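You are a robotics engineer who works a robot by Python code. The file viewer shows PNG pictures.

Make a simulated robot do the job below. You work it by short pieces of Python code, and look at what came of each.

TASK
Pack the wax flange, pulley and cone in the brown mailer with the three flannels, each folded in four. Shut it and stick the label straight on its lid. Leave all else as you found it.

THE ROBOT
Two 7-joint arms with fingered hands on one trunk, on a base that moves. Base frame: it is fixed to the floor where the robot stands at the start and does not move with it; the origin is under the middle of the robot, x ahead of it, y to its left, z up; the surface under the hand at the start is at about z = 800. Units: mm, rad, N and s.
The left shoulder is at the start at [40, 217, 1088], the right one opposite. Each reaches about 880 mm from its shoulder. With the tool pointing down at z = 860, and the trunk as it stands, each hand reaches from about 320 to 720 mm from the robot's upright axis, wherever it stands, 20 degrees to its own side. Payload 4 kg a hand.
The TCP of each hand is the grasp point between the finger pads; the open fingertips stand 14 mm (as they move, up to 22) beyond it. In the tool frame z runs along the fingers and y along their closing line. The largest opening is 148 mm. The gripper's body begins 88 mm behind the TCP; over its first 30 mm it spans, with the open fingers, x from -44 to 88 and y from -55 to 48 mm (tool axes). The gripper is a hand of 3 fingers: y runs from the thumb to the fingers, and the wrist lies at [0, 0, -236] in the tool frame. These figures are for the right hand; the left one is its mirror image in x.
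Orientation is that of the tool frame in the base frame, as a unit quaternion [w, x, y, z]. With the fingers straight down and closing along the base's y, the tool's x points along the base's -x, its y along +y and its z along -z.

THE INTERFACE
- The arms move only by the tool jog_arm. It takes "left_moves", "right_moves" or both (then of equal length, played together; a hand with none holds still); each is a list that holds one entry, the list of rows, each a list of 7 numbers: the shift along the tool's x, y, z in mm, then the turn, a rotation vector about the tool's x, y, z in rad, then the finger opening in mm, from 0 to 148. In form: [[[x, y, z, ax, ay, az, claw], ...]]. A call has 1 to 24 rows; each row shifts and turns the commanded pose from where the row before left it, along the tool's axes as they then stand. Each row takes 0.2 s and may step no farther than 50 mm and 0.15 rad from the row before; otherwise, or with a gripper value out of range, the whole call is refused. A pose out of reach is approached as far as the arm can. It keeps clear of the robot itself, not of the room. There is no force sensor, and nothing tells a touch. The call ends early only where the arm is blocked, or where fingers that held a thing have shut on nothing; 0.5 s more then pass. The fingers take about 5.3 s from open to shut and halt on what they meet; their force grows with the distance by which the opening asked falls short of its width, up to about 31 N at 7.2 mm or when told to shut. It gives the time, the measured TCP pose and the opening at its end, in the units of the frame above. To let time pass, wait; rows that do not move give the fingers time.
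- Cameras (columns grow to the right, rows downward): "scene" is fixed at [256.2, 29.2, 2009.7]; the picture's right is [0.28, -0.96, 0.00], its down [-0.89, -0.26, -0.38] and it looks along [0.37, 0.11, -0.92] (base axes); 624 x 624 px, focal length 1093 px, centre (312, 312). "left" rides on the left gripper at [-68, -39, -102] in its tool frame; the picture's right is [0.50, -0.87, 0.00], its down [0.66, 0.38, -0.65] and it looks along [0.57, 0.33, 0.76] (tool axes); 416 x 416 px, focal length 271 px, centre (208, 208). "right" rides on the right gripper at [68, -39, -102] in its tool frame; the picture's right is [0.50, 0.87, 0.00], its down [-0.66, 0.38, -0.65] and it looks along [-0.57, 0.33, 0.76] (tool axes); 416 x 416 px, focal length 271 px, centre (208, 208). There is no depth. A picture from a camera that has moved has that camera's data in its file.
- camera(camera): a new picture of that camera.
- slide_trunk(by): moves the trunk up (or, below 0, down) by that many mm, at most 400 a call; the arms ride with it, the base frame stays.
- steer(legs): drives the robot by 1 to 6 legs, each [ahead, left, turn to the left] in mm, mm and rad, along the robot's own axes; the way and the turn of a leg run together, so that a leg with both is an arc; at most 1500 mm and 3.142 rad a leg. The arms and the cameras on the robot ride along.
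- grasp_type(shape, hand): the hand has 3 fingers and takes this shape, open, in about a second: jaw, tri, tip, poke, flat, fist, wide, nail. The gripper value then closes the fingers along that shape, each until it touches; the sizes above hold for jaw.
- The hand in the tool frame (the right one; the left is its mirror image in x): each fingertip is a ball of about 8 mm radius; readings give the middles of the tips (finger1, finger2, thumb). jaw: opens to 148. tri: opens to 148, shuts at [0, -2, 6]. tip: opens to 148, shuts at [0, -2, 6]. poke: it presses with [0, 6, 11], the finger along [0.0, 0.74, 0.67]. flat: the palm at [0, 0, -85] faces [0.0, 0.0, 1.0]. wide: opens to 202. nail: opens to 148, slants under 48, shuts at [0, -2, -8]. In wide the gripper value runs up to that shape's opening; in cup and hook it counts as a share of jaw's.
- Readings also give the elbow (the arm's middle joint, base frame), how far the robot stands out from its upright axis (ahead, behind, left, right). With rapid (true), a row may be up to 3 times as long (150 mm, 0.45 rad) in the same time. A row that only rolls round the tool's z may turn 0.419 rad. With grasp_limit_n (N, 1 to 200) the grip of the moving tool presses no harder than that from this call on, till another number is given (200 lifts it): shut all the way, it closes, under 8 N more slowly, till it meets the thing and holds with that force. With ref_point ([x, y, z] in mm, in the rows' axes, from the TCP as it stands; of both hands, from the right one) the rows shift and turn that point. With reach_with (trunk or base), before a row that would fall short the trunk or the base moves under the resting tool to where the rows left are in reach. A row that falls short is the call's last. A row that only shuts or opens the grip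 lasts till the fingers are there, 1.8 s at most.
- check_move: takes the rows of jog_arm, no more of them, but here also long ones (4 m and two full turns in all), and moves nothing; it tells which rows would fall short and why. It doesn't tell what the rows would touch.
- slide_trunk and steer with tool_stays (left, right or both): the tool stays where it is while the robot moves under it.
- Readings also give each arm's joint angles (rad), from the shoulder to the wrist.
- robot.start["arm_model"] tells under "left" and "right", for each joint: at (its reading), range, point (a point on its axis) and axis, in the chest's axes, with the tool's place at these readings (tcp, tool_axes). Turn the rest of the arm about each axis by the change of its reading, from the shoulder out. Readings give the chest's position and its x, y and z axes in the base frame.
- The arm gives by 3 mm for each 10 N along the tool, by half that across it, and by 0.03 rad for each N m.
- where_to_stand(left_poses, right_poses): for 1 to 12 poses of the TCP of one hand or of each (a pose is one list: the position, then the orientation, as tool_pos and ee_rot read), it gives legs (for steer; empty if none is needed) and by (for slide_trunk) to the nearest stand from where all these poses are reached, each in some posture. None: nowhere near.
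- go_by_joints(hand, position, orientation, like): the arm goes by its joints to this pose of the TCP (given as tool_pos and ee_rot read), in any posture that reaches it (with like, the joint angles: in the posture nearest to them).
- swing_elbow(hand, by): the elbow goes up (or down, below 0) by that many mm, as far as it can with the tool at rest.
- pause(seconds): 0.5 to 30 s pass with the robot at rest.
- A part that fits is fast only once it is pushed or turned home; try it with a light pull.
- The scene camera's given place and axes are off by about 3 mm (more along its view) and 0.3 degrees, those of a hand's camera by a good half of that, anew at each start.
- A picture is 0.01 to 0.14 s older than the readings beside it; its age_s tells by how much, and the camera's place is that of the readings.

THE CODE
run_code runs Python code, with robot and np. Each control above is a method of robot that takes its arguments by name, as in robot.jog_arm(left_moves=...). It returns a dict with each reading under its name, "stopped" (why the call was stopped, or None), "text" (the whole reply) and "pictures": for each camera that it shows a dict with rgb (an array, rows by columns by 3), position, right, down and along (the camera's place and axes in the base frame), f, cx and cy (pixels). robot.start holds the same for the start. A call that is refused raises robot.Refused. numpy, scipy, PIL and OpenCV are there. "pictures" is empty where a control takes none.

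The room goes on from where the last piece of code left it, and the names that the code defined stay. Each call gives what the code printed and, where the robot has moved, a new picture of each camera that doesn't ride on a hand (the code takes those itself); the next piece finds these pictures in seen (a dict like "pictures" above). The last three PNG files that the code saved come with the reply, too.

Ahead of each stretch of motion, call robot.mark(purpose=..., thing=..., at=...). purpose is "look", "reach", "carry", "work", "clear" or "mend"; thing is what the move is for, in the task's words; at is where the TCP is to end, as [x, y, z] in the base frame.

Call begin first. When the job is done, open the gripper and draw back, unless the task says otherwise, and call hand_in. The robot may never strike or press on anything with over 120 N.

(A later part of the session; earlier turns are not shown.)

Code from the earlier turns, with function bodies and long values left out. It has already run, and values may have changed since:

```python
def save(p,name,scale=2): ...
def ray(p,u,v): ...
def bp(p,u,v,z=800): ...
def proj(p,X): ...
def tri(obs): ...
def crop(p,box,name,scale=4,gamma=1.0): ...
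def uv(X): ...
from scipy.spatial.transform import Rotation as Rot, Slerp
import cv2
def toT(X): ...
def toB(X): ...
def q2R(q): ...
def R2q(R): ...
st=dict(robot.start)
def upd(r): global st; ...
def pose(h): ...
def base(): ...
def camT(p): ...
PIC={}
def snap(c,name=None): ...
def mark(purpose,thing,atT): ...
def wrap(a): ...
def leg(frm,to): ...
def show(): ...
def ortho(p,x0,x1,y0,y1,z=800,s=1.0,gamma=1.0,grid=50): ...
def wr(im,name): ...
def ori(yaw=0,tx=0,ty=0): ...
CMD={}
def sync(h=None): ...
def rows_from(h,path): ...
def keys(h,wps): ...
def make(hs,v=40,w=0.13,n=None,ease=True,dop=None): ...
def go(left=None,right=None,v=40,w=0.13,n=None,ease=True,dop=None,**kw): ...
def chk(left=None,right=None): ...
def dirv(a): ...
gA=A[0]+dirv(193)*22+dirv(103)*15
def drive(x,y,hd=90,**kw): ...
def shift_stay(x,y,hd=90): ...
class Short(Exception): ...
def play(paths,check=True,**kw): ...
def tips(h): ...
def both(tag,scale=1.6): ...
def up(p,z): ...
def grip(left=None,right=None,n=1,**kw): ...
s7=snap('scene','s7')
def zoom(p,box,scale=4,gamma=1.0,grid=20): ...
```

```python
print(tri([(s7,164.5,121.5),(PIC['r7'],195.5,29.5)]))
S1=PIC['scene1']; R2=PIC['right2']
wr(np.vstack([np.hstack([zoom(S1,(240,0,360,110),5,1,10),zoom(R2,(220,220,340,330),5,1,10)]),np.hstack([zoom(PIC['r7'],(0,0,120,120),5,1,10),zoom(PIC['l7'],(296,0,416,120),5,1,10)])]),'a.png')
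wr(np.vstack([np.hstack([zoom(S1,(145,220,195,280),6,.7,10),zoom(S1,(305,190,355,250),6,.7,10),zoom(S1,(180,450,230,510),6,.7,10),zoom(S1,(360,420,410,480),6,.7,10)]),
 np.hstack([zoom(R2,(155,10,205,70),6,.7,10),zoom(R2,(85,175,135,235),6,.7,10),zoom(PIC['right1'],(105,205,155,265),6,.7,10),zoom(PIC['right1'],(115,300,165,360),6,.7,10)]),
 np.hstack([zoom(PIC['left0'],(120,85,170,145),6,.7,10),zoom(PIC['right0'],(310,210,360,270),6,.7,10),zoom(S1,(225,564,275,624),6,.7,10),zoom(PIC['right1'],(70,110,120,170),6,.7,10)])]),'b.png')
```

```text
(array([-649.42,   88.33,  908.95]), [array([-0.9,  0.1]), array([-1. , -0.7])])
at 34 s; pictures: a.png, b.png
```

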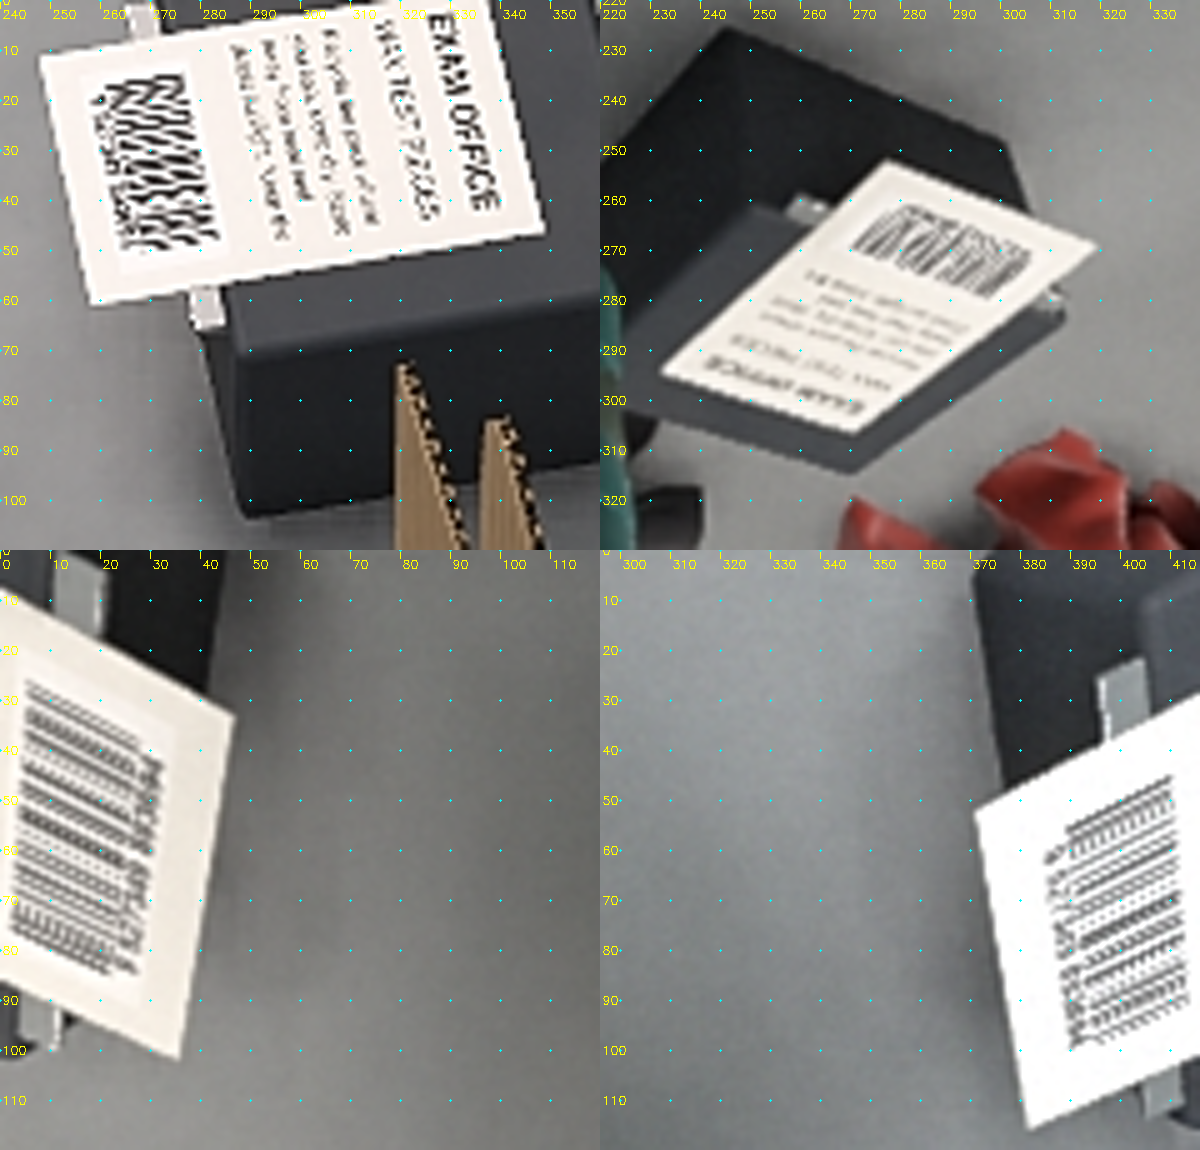

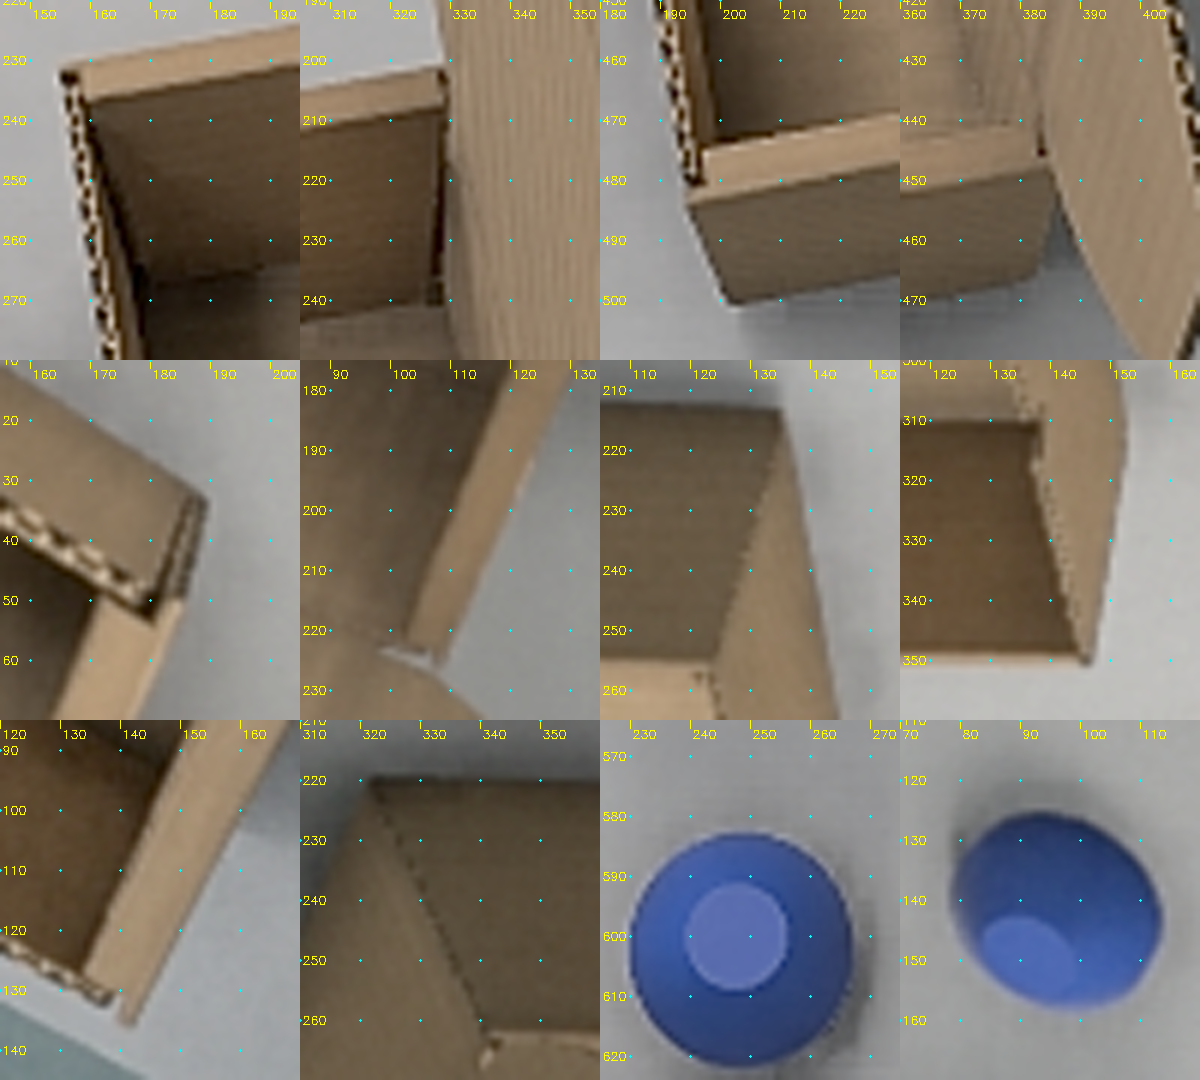

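```python
from scipy.optimize import least_squares
OBS={
'labFR':[('scene1',258.3,61.3),('right2',277.3,251.7),('r7',47,33.3),('l7',382,116)],
'labFL':[('scene1',247.7,11.3),('right2',319.5,269),('r7',36,102),('l7',370.7,52)],
'labBR':[('scene1',349,46.7),('right2',232,294.7)],
'dispFR':[('scene1',288.7,104),('right2',245,225.3)],
'boxFLtop':[('scene1',155,231.3),('right2',185.5,50),('right1',147,350.7)],
'boxFRtop':[('scene1',194.7,484),('right1',123.5,255.3),('left0',141.7,136)],
'boxFRbot':[('scene1',201.7,501),('right1',135.3,213)],
'boxBRtop':[('scene1',385,448.3),('right0',341,262)],
'boxBRbot':[('scene1',382.7,465.5),('right0',321.5,219.3)],
'boxBLtop':[('scene1',328,201.3),('right2',108.5,224.5)],
'cone':[('scene1',247.8,600),('right1',91.5,149),('left0',261,141)],
'flange':[('scene1',446.5,367.5),('right0',253,263.5)],
'A':[('l3',249,226),('r3',214.2,131)],'B':[('l3',211.3,62),('r3',104.7,231)],
}
ZC={'dispFR':800,'boxFRbot':800,'boxBRbot':800,'A':802,'B':802}
def adj(p,c):
    M=np.array([p['right'],p['down'],p['along']]).T; q=dict(p)
    q['position']=p['position']+M@c[:3]; M=M@Rot.from_rotvec(c[3:6]).as_matrix()
    q['right'],q['down'],q['along']=M.T; return q
names=list(OBS); X0=np.array([tri([(PIC[k],u,v) for k,u,v in OBS[n]])[0] for n in names])
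def res(x):
    c={'s':x[:6],'l':x[6:12],'r':x[12:18]}; X=x[18:].reshape(-1,3); out=[]
    for n,Xi in zip(names,X):
        for k,u,v in OBS[n]: out+=list((proj(adj(PIC[k],c[k[0]]),Xi)-[u,v])/0.7)
        if n in ZC: out.append((Xi[2]-ZC[n])/0.7)
    out+=list(x[:3]/[3,3,5])+list(x[3:6]/0.005)
    for o in (6,12): out+=list(x[o:o+3]/1.5)+list(x[o+3:o+6]/0.003)
    return np.array(out)
sol=least_squares(res,np.r_[np.zeros(18),X0.ravel()],x_scale='jac'); x=sol.x
CAL={'s':x[:6],'l':x[6:12],'r':x[12:18]}
for k in CAL: print(k,CAL[k][:3],np.degrees(CAL[k][3:]))
print('rms',np.sqrt(np.mean(sol.fun**2)))
PT={n:X for n,X in zip(names,x[18:].reshape(-1,3))}
for n in PT: print(n,np.round(PT[n],1))
RAW=dict(PIC)
for k in list(PIC): PIC[k]=adj(RAW[k],CAL[k[0]])
def snap(c,name=None):
    r=robot.camera(camera=c); p0=camT(r['pictures'][c]); p=adj(p0,CAL[c[0]])
    if name: PIC[name]=p; RAW[name]=p0
    return p
print(tri([(PIC['s7'],164.5,121.5),(PIC['r7'],195.5,29.5)]))
print([bp(PIC['l7'],210,62.5,z) for z in (830,850,870)])
print([bp(PIC['r7'],195.5,29.5,z) for z in (830,850,870)])
print([bp(PIC['s7'],164.5,121.5,z) for z in (830,850,870)])
```

```text
s [-1.3  -0.17  2.34] [-0.17 -0.12 -0.06]
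l [-1.19 -0.64 -0.13] [ 0.02 -0.11 -0.04]
r [-0.4   0.26  2.46] [ 0.04  0.04 -0.03]
rms 0.5122662029119789
labFR [-729.9  209.1  875.8]
labFL [-806.6  209.1  875.5]
labBR [-730.1  323.4  876.8]
dispFR [-711.3  243.1  800.3]
boxFLtop [-518.    52.5  884.9]
boxFRtop [-218.8   53.4  885.2]
boxFRbot [-220.1   53.7  800.3]
boxBRtop [-219.7  257.5  883.9]
boxBRbot [-220.9  259.1  800.3]
boxBLtop [-517.7  254.7  886.5]
cone [-100.6   86.3  823.1]
flange [-315.7  354.4  817.3]
A [-959.2   96.5  801.8]
B [-1173.7   156.6   801.8]
(array([-652.19,   85.49,  898.33]), [array([ 0.9, -0.1]), array([1. , 0.7])])
[array([-871.51,   57.83,  830.  ]), array([-875.5 ,   60.04,  850.  ]), array([-879.49,   62.24,  870.  ])]
[array([-661.38,   84.23,  830.  ]), array([-658.69,   84.91,  850.  ]), array([-656. ,   85.6,  870. ])]
[array([-696.37,   81.9 ,  830.  ]), array([-683.45,   82.64,  850.  ]), array([-670.52,   83.38,  870.  ])]
at 34 s; pictures: none, as the robot has not moved
```

```python
def bpy(p,u,v,y):
    o,d=ray(p,u,v); return o+d*(y-o[1])/d[1]
def bpx(p,u,v,x):
    o,d=ray(p,u,v); return o+d*(x-o[0])/d[0]
for uvv in [(210,62.5),(232,90),(250,120),(252,135),(268,175)]: print(uvv,[np.round(bp(PIC['l7'],*uvv,z)[:2]) for z in (850,880,900,920)])
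for uvv in [(195.5,29.5),(208,55),(207,75),(195,120),(143,168),(158,147)]: print(uvv,[np.round(bp(PIC['r7'],*uvv,z)[:2]) for z in (850,880,900,920)])
for uvv in [(164.5,121.5),(147,121),(138,112),(135,95)]: print(uvv,[np.round(bp(PIC['s7'],*uvv,z)[:2]) for z in (850,880,900,920)])
wr(np.hstack([zoom(PIC['l7'],(180,40,360,400),3,0.8),zoom(PIC['r7'],(60,10,240,370),3,0.7)]),'a.png')
```

```text
(210, 62.5) [array([-875.,   60.]), array([-881.,   63.]), array([-885.,   66.]), array([-889.,   68.])]
(232, 90) [array([-836.,   68.]), array([-846.,   71.]), array([-852.,   72.]), array([-858.,   74.])]
(250, 120) [array([-792.,   71.]), array([-805.,   73.]), array([-814.,   75.]), array([-823.,   77.])]
(252, 135) [array([-771.,   65.]), array([-786.,   68.]), array([-797.,   70.]), array([-807.,   72.])]
(268, 175) [array([-700.,   59.]), array([-722.,   62.]), array([-736.,   65.]), array([-750.,   67.])]
(195.5, 29.5) [array([-659.,   85.]), array([-655.,   86.]), array([-652.,   87.]), array([-649.,   87.])]
(208, 55) [array([-673.,   62.]), array([-667.,   65.]), array([-664.,   67.]), array([-660.,   69.])]
(207, 75) [array([-691.,   53.]), array([-684.,   56.]), array([-679.,   59.]), array([-675.,   62.])]
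(195, 120) [array([-745.,   39.]), array([-733.,   44.]), array([-726.,   48.]), array([-718.,   51.])]
(143, 168) [array([-847.,   71.]), array([-826.,   73.]), array([-812.,   74.]), array([-798.,   76.])]
(158, 147) [array([-804.,   65.]), array([-787.,   68.]), array([-776.,   70.]), array([-765.,   72.])]
(164.5, 121.5) [array([-683.,   83.]), array([-664.,   84.]), array([-651.,   84.]), array([-638.,   85.])]
(147, 121) [array([-688.,   62.]), array([-669.,   63.]), array([-656.,   64.]), array([-643.,   65.])]
(138, 112) [array([-703.,   52.]), array([-683.,   54.]), array([-670.,   56.]), array([-657.,   57.])]
(135, 95) [array([-728.,   52.]), array([-708.,   54.]), array([-694.,   55.]), array([-681.,   56.])]
at 34 s; pictures: a.png
```

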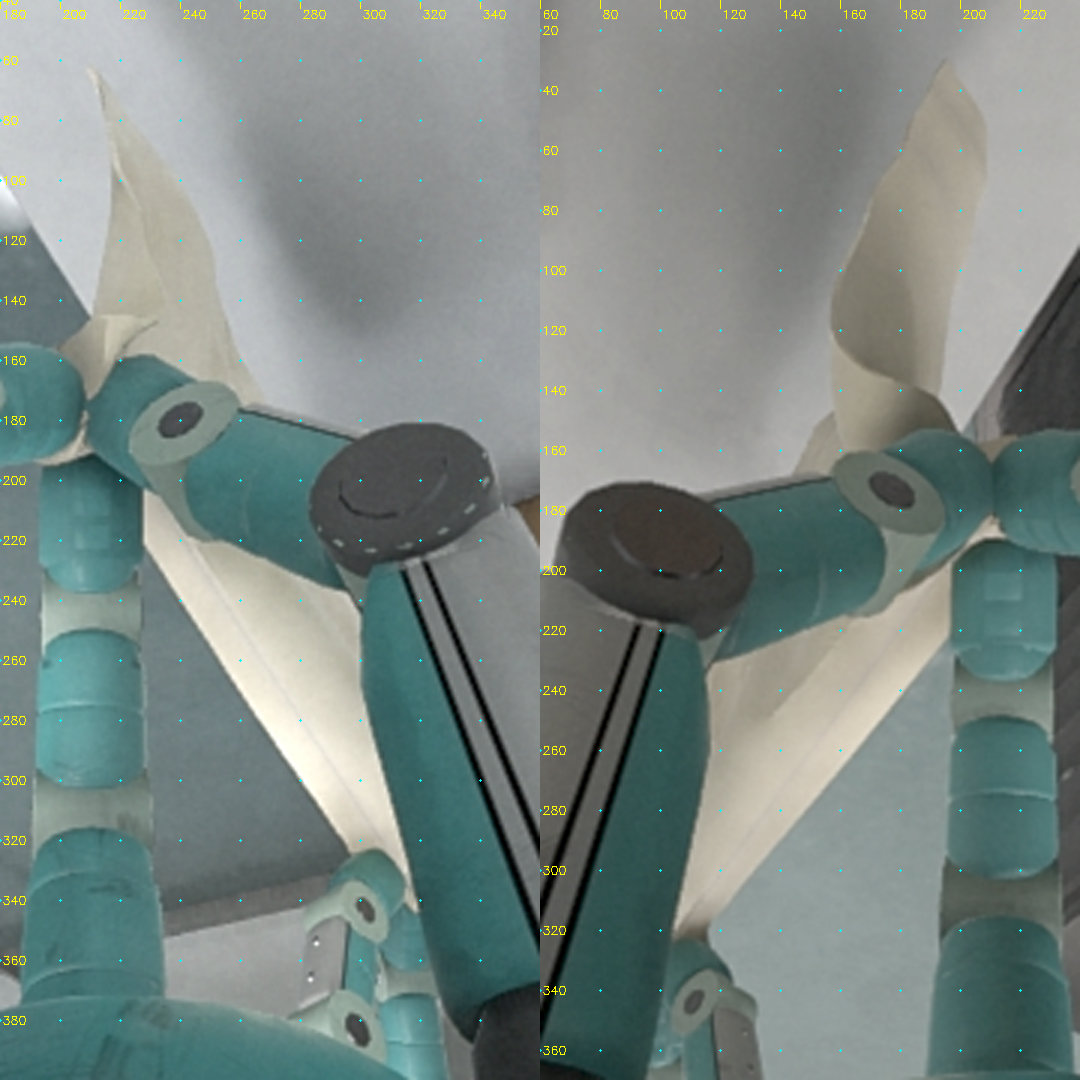

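```python
def pair(xl,xr,yz,Rl=None,Rr=None): return dict(left=[([xl,y,z],Rl) for y,z in yz],right=[([xr,y,z],Rr) for y,z in yz])
mark('work','cream flannel',[-682,175,872])
go(**pair(-875,-682,[(5,1000),(20,975),(60,945),(115,905),(175,872)]),v=20)
both('8'); s8=snap('scene','s8')
wr(np.hstack([ortho(PIC[k],-940,-600,-30,260,s=1.4) for k in ('s8','l8','r8')]),'c.png')
```

```text
left at [-871.7  174.2  873.5] err [ 3.3 -0.8  1.5] rot err [-0.002, -0.001, -0.0] open 0.0
right at [-680.7  174.2  873.4] err [ 1.3 -0.8  1.4] rot err [-0.004, 0.001, -0.002] open 1.6
at 40 s; pictures: scene, hands.png, c.png
```

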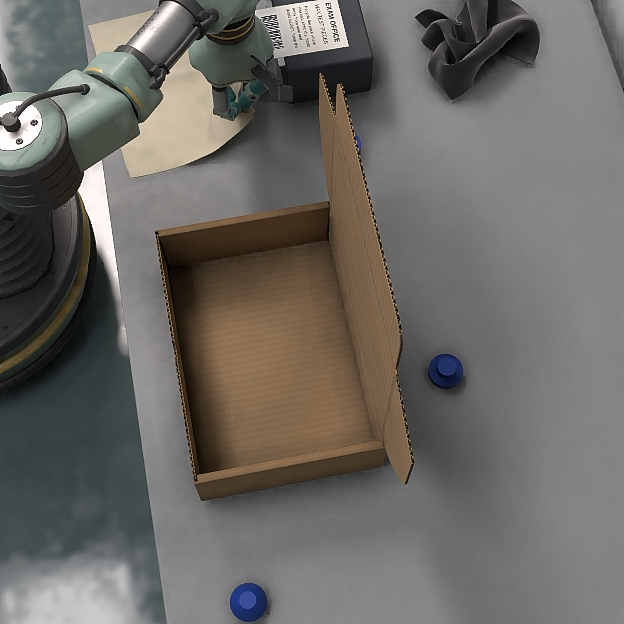

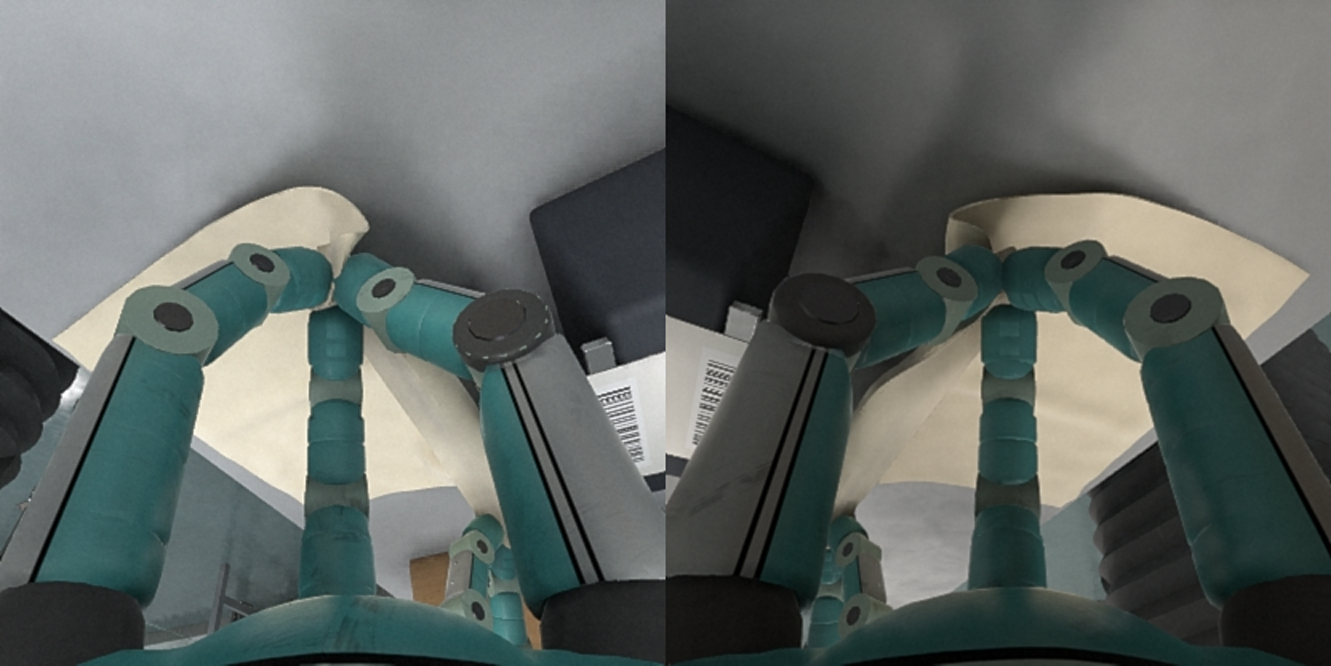

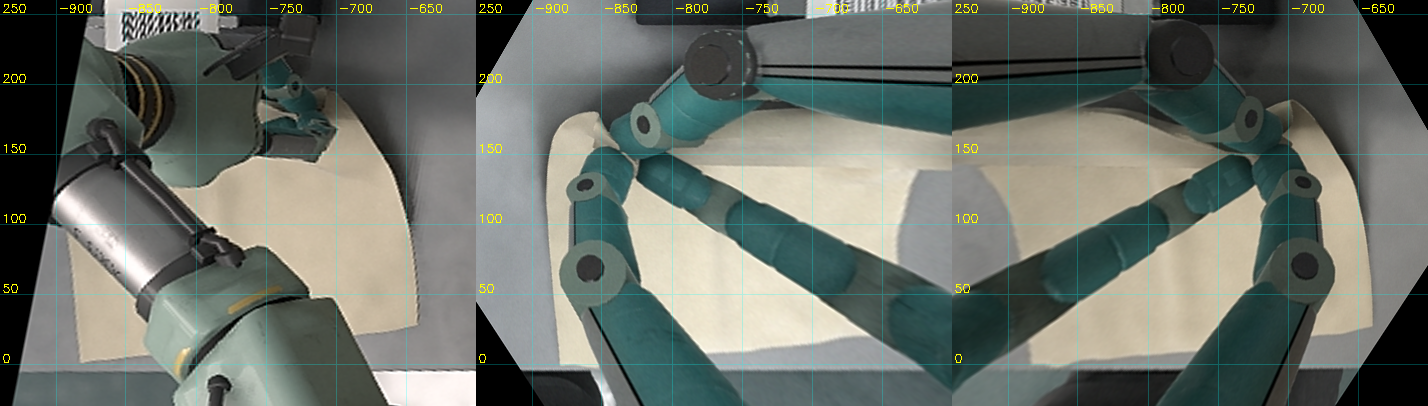

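```python
cl=np.array([-882.,0,0]); cr=np.array([-641.,27,0]); e=(cr-cl)/np.linalg.norm(cr-cl); nn=np.array([-e[1],e[0],0]); yaw=np.degrees(np.arctan2(e[1],e[0]))
tl=cl+25*e+20*nn; tr=cr-25*e+25*nn; print(tl,tr,yaw)
mark('work','cream flannel',up(tr,820))
go([(up(tl+85*nn,872),ori(yaw)),(up(tl+22*nn,845),),(up(tl,820),)],[(up(tr+70*nn,868),ori(yaw)),(up(tr+18*nn,843),),(up(tr,820),)],v=18)
both('9'); s9=snap('scene','s9')
wr(np.hstack([ortho(PIC[k],-940,-600,-30,260,s=1.4) for k in ('s9','l9','r9')]),'c.png')
```

```text
[-859.38   22.66    0.  ] [-668.63   49.06    0.  ] 6.392373680037028
left at [-857.4   22.6  821.3] err [ 2.  -0.   1.3] rot err [0.003, 0.004, -0.004] open 0.0
right at [-668.1   48.5  821.1] err [ 0.5 -0.5  1.1] rot err [-0.002, 0.002, -0.004] open 1.6
at 44 s; pictures: scene, hands.png, c.png
```

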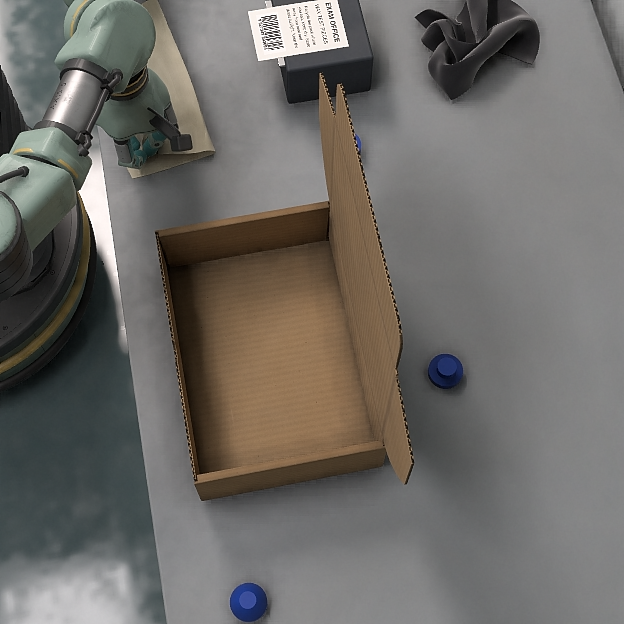

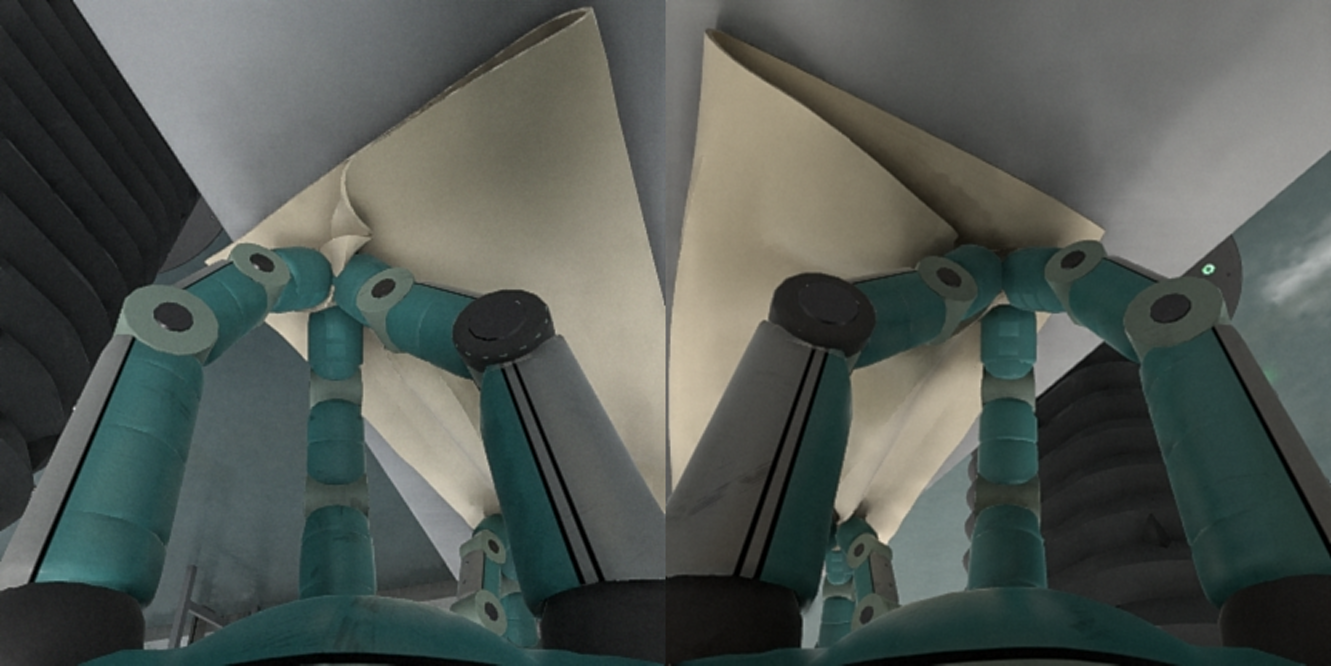

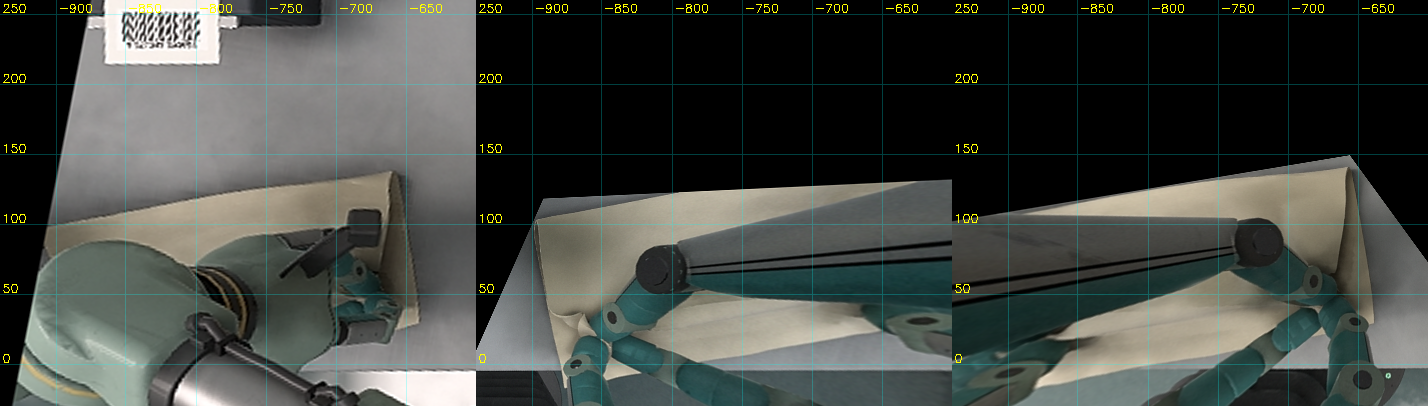

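```python
mark('clear','cream flannel',up(tr+10*nn,820))
go(None,[(up(tr+10*nn,820),)],n=2)
grip(45,45)
mark('clear','cream flannel',[-640,110,930])
go([(up(tl,845),None,50),([-875,80,930],None,60)],[(up(tr+10*nn,845),None,50),([-640,110,930],None,60)],v=25)
both('10'); s=snap('scene','s10')
wr(np.hstack([ortho(PIC[k],-940,-600,-30,260,s=1.4) for k in ('s10','l10','r10')]),'c.png')
```

```text
right at [-668.9   57.5  820.4] err [ 0.8 -1.5  0.4] rot err [-0.004, 0.003, -0.004] open 1.6
left at [-859.4   21.7  819.4] err [-0.  -0.9 -0.6] rot err [-0.001, 0.004, -0.004] open 44.6
right at [-670.5   59.1  819.7] err [-0.7  0.1 -0.3] rot err [-0.004, 0.001, -0.004] open 46.2
left at [-875.2   79.6  929.5] err [-0.2 -0.4 -0.5] rot err [-0.001, 0.006, -0.006] open 58.2
right at [-640.2  109.7  930. ] err [-0.2 -0.3  0. ] rot err [-0.004, 0.001, -0.004] open 60.0
at 50 s; pictures: scene, hands.png, c.png
```

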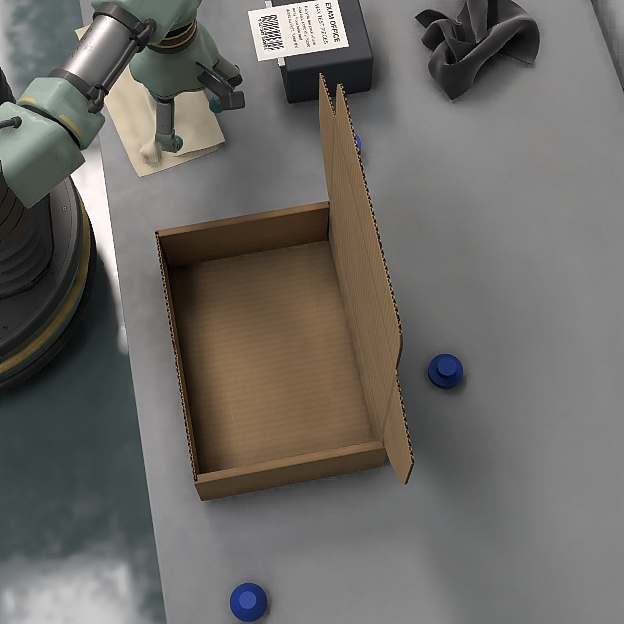

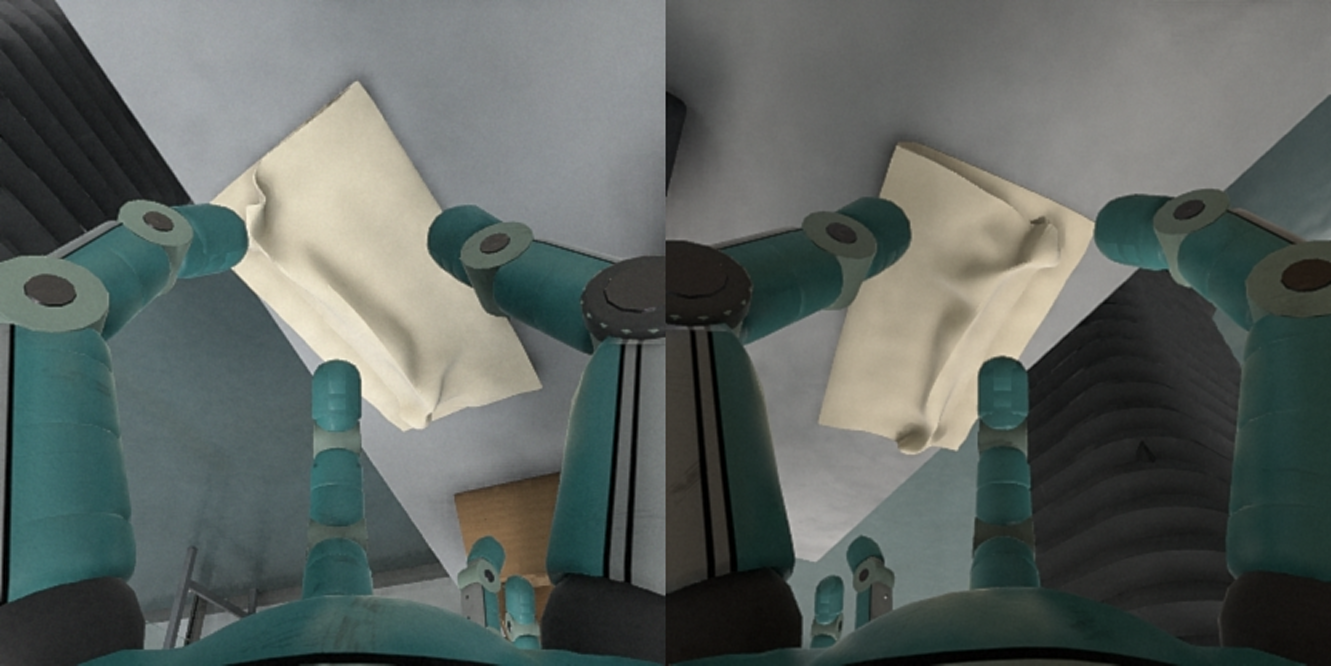

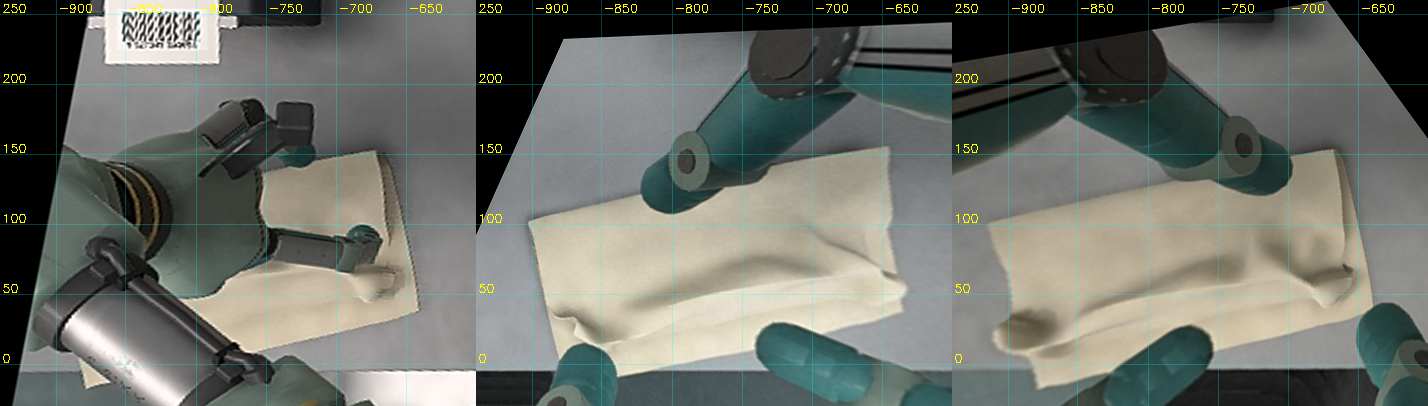

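```python
def enh(im,lo=None,hi=None):
    g=im.astype('f4'); lab=cv2.cvtColor(im,cv2.COLOR_RGB2LAB); lab[...,0]=cv2.createCLAHE(3.0,(4,4)).apply(lab[...,0]); return cv2.cvtColor(lab,cv2.COLOR_LAB2RGB)
wr(np.hstack([enh(zoom(PIC['l10'],(120,40,350,280),3)),enh(zoom(PIC['r10'],(80,60,290,300),3))]),'a.png')
wr(np.hstack([enh(zoom(PIC['l10'],(125,90,205,190),6,grid=10)),enh(zoom(PIC['r10'],(190,105,270,205),6,grid=10)),enh(zoom(PIC['s10'],(120,100,200,200),6,grid=10))]),'b.png')
```

```text
at 50 s; pictures: a.png, b.png
```

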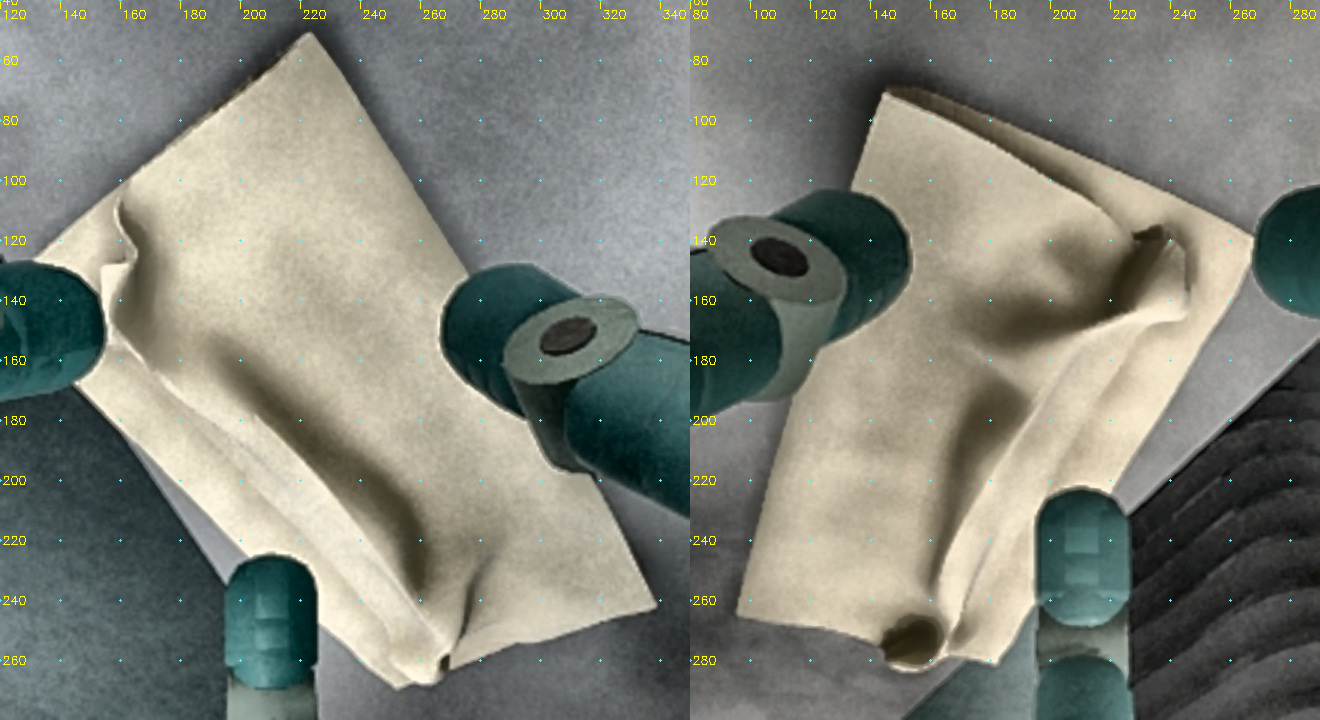

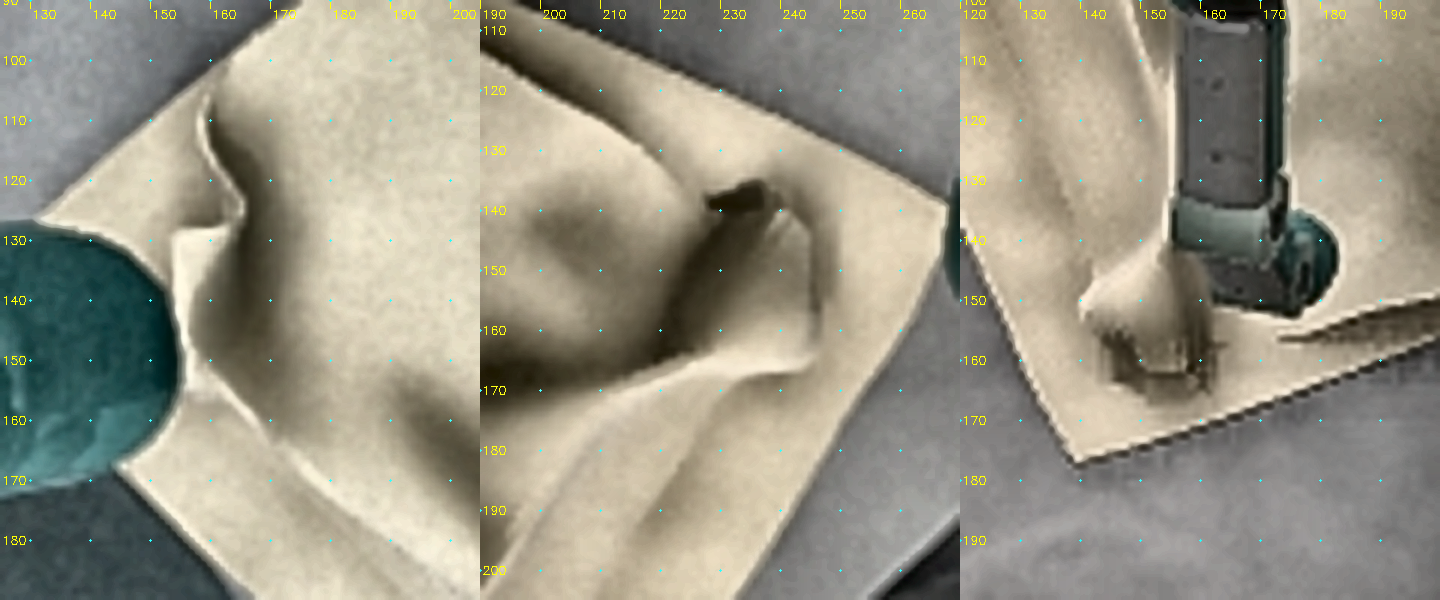

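```python
mark('mend','cream flannel',[-668,62,865])
go([([-856,28,865],ori(12),30)],[([-668,62,865],ori(12),30)],v=20,dop=6)
both('11')
wr(np.hstack([enh(zoom(PIC['l11'],(130,60,290,230),4,grid=10)),enh(zoom(PIC['r11'],(130,60,290,230),4,grid=10))]),'b.png')
wr(np.vstack([np.hstack([enh(ortho(PIC[k],-910,-810,-30,70,z=806,s=4,grid=20)) for k in ('l10','l11','r10')]),np.hstack([enh(ortho(PIC[k],-720,-620,10,110,z=806,s=4,grid=20)) for k in ('r10','r11','s10')])]),'c.png')
```

```text
left at [-856.8   27.1  864.3] err [-0.8 -0.9 -0.7] rot err [-0.001, 0.004, 0.001] open 29.2
right at [-668.2   62.6  865. ] err [-0.2  0.6  0. ] rot err [0.002, 0.002, -0.005] open 28.8
at 51 s; pictures: scene, hands.png, b.png, c.png
```

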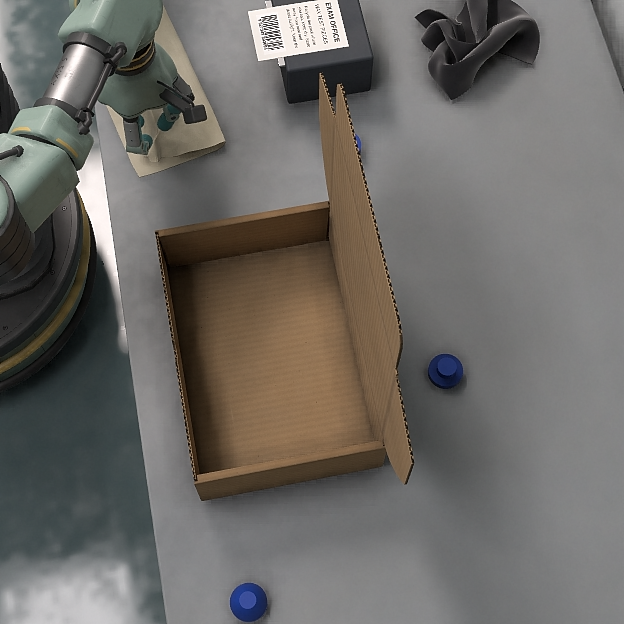

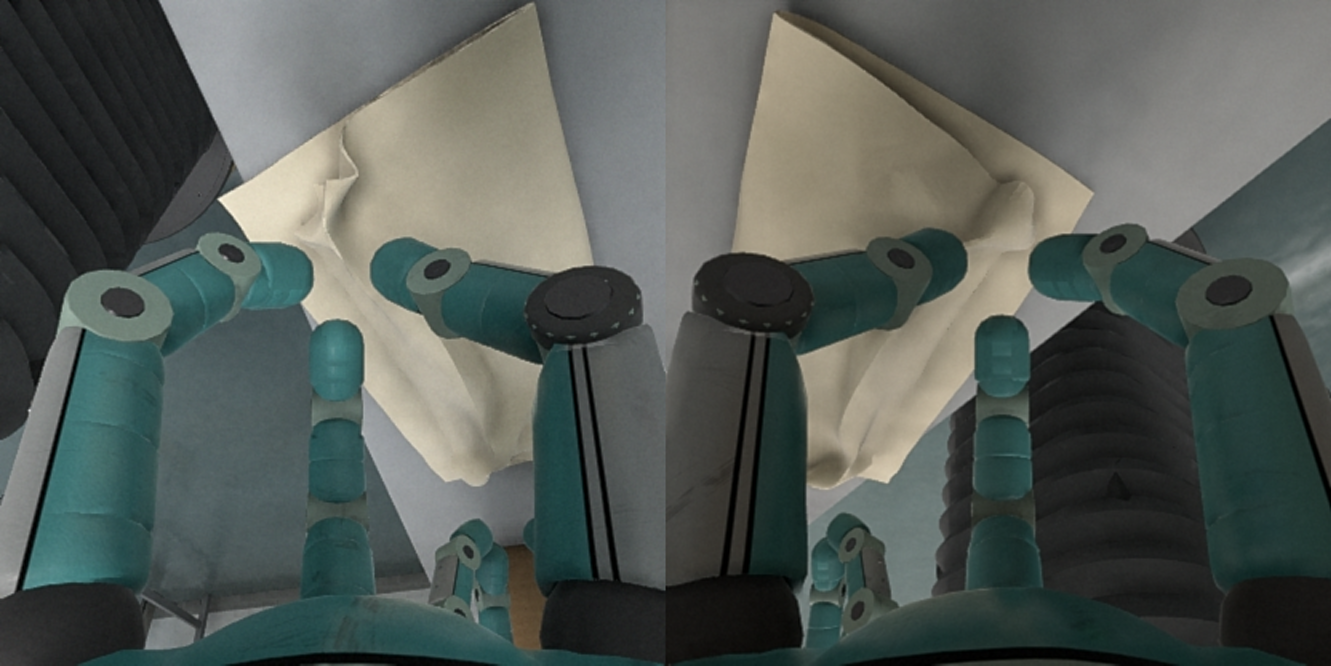

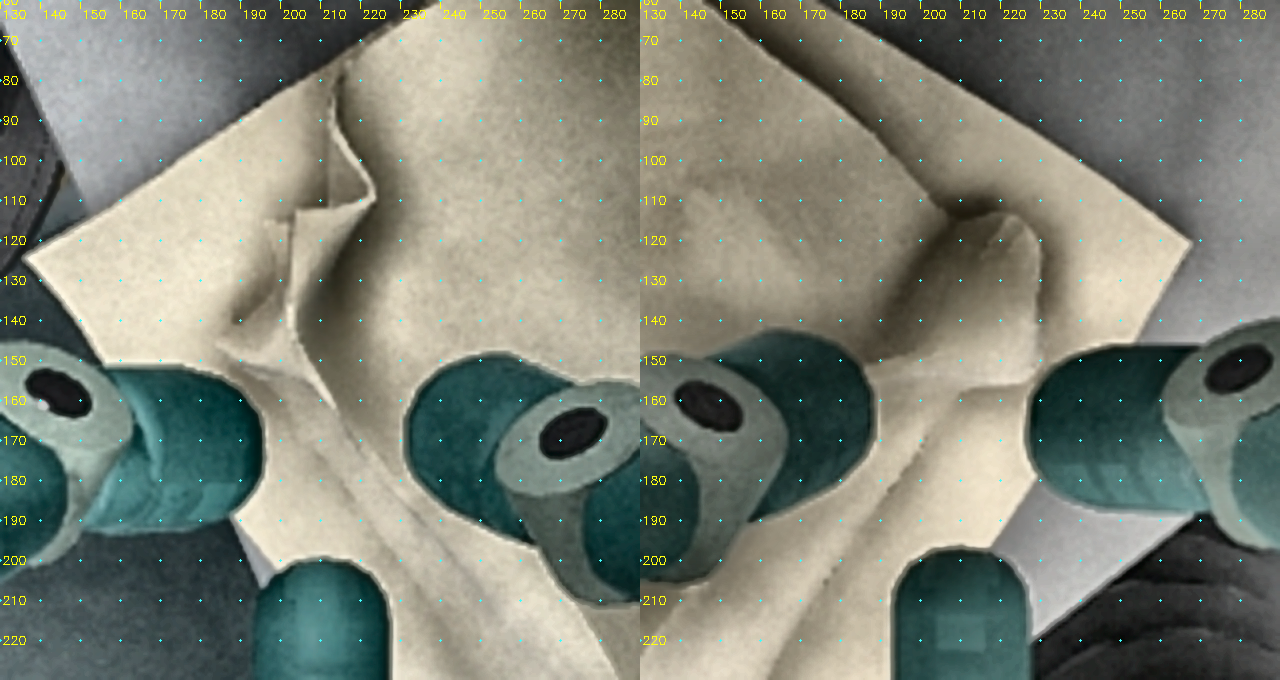

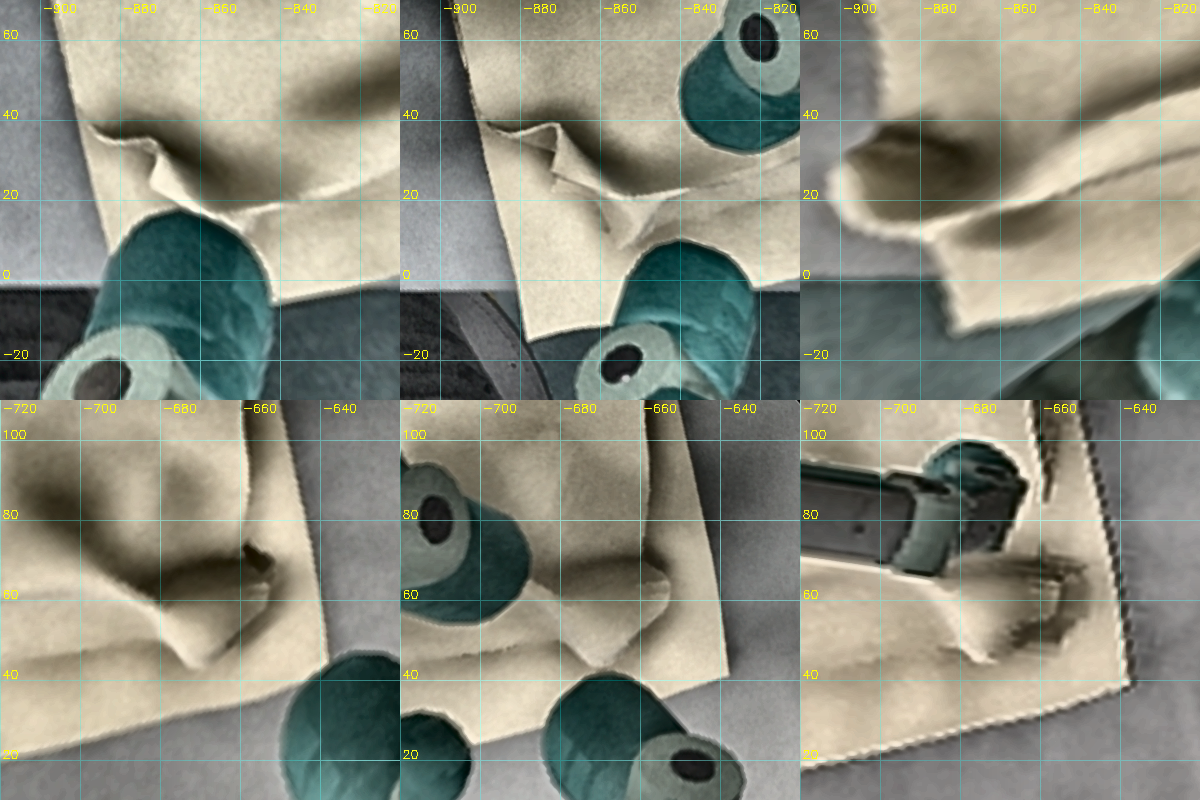

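```python
def tool_ray(h,u,v):
    sx=1 if h=='right' else -1
    o=np.array([68*sx,-39,-102.]); r=np.array([0.5,0.866*sx,0]); d=np.array([-0.655*sx,0.378,-0.654]); a=np.array([-0.566*sx,0.327,0.756])
    return o,a+r*(u-208)/271.1+d*(v-208)/271.1
for nm,(u,v),x in [('knuckle closed',(97.5,187.5),11),('distal closed',(175,173),9),('kn outer',(63,195),11),('kn 29',((769-666)/1.6,287/1.6),11),('dist 29',((901-666)/1.6,257/1.6),9),('kn 47',(30,172),11),('dist 47',(126,153),9),('kn 60',((700-666)/1.6,275/1.6),11),('dist 60',((843-666)/1.6,233/1.6),9)]:
    o,d=tool_ray('right',u,v); print(nm,o+d*(x-o[0])/d[0])
l10,r10=PIC['l10'],PIC['r10']
print('BL',tri([(PIC['l11'],135.5,124),(r10,182,281)]),bp(PIC['l11'],135.5,124,802))
print('BR',tri([(PIC['r11'],268,121),(PIC['s10'],139.3,177.5)]),bp(PIC['r11'],268,121,802))
print('FL',tri([(l10,223.5,50.5),(r10,95.5,264.5)]))
print('FR',tri([(l10,338.5,241.5),(r10,144,91)]))
wr(np.hstack([enh(ortho(PIC[k],-920,-620,-40,170,z=805,s=2.3,grid=20)) for k in ('l10','r10')]),'c.png')
```

```text
knuckle closed [ 11.   -43.32 -38.26]
distal closed [  9.   -20.2  -10.56]
kn outer [ 11.   -49.97 -46.04]
kn 29 [ 11.   -51.85 -40.26]
dist 29 [  9.   -32.13 -11.  ]
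kn 47 [ 11.   -59.6  -42.49]
dist 47 [  9.   -40.17 -12.27]
kn 60 [ 11.   -61.15 -43.62]
dist 60 [  9.   -46.04 -12.1 ]
BL (array([-876.98,  -16.78,  800.46]), [array([ 0.9, -0.7]), array([0.4, 0.3])]) [-877.25  -16.93  802.  ]
BR (array([-638.96,   38.84,  802.03]), [array([0. , 0.9]), array([0.3, 0.3])]) [-638.6    39.29  802.  ]
FL (array([-904.2 ,  102.45,  806.7 ]), [array([ 0.2, -0.1]), array([0.1, 0.1])])
FR (array([-663.56,  153.5 ,  812.33]), [array([ 0.5, -0.1]), array([0.8, 0.4])])
at 51 s; pictures: c.png
```

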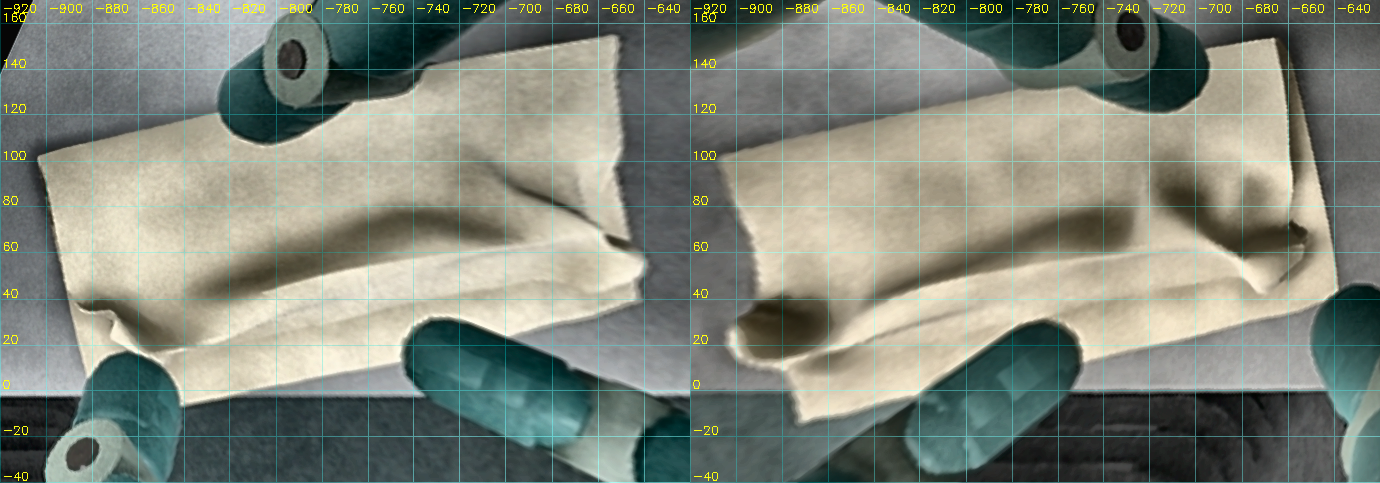

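```python
M0=np.array([-758.,11,0]); e=dirv(13.1); nn=dirv(103.1)
def tcp_for(c,R,z): 
    q=np.array(c,float)+R[:,1]*2; q[2]=z; return q   # the fingers meet at tool y=-2
Rr=ori(-47)
a=tcp_for(M0+59*nn,Rr,816); b=tcp_for(M0+50*nn,Rr,816)
mark('mend','cream flannel',a)
go([([-915,70,900],ori(-25),36),([-940,90,920],ori(-40),36)],[(up(a,850),Rr,35),(a,)],v=20)
mark('mend','cream flannel',b)
go(None,[(b,None,68)],n=7,ease=False)
both('12'); s=snap('scene','s12')
wr(np.hstack([enh(ortho(PIC[k],-920,-620,-40,170,z=805,s=2.3,grid=20)) for k in ('l12','r12')]),'c.png')
```

```text
left at [-940.8   89.6  919.7] err [-0.8 -0.4 -0.3] rot err [-0.004, 0.005, -0.003] open 35.2
right at [-773.8   68.2  817.1] err [-1.   1.1  1.1] rot err [0.002, 0.003, -0.004] open 34.2
right at [-771.7   59.3  817. ] err [-0.9  1.   1. ] rot err [-0.0, 0.003, -0.004] open 68.0
at 57 s; pictures: scene, hands.png, c.png
```

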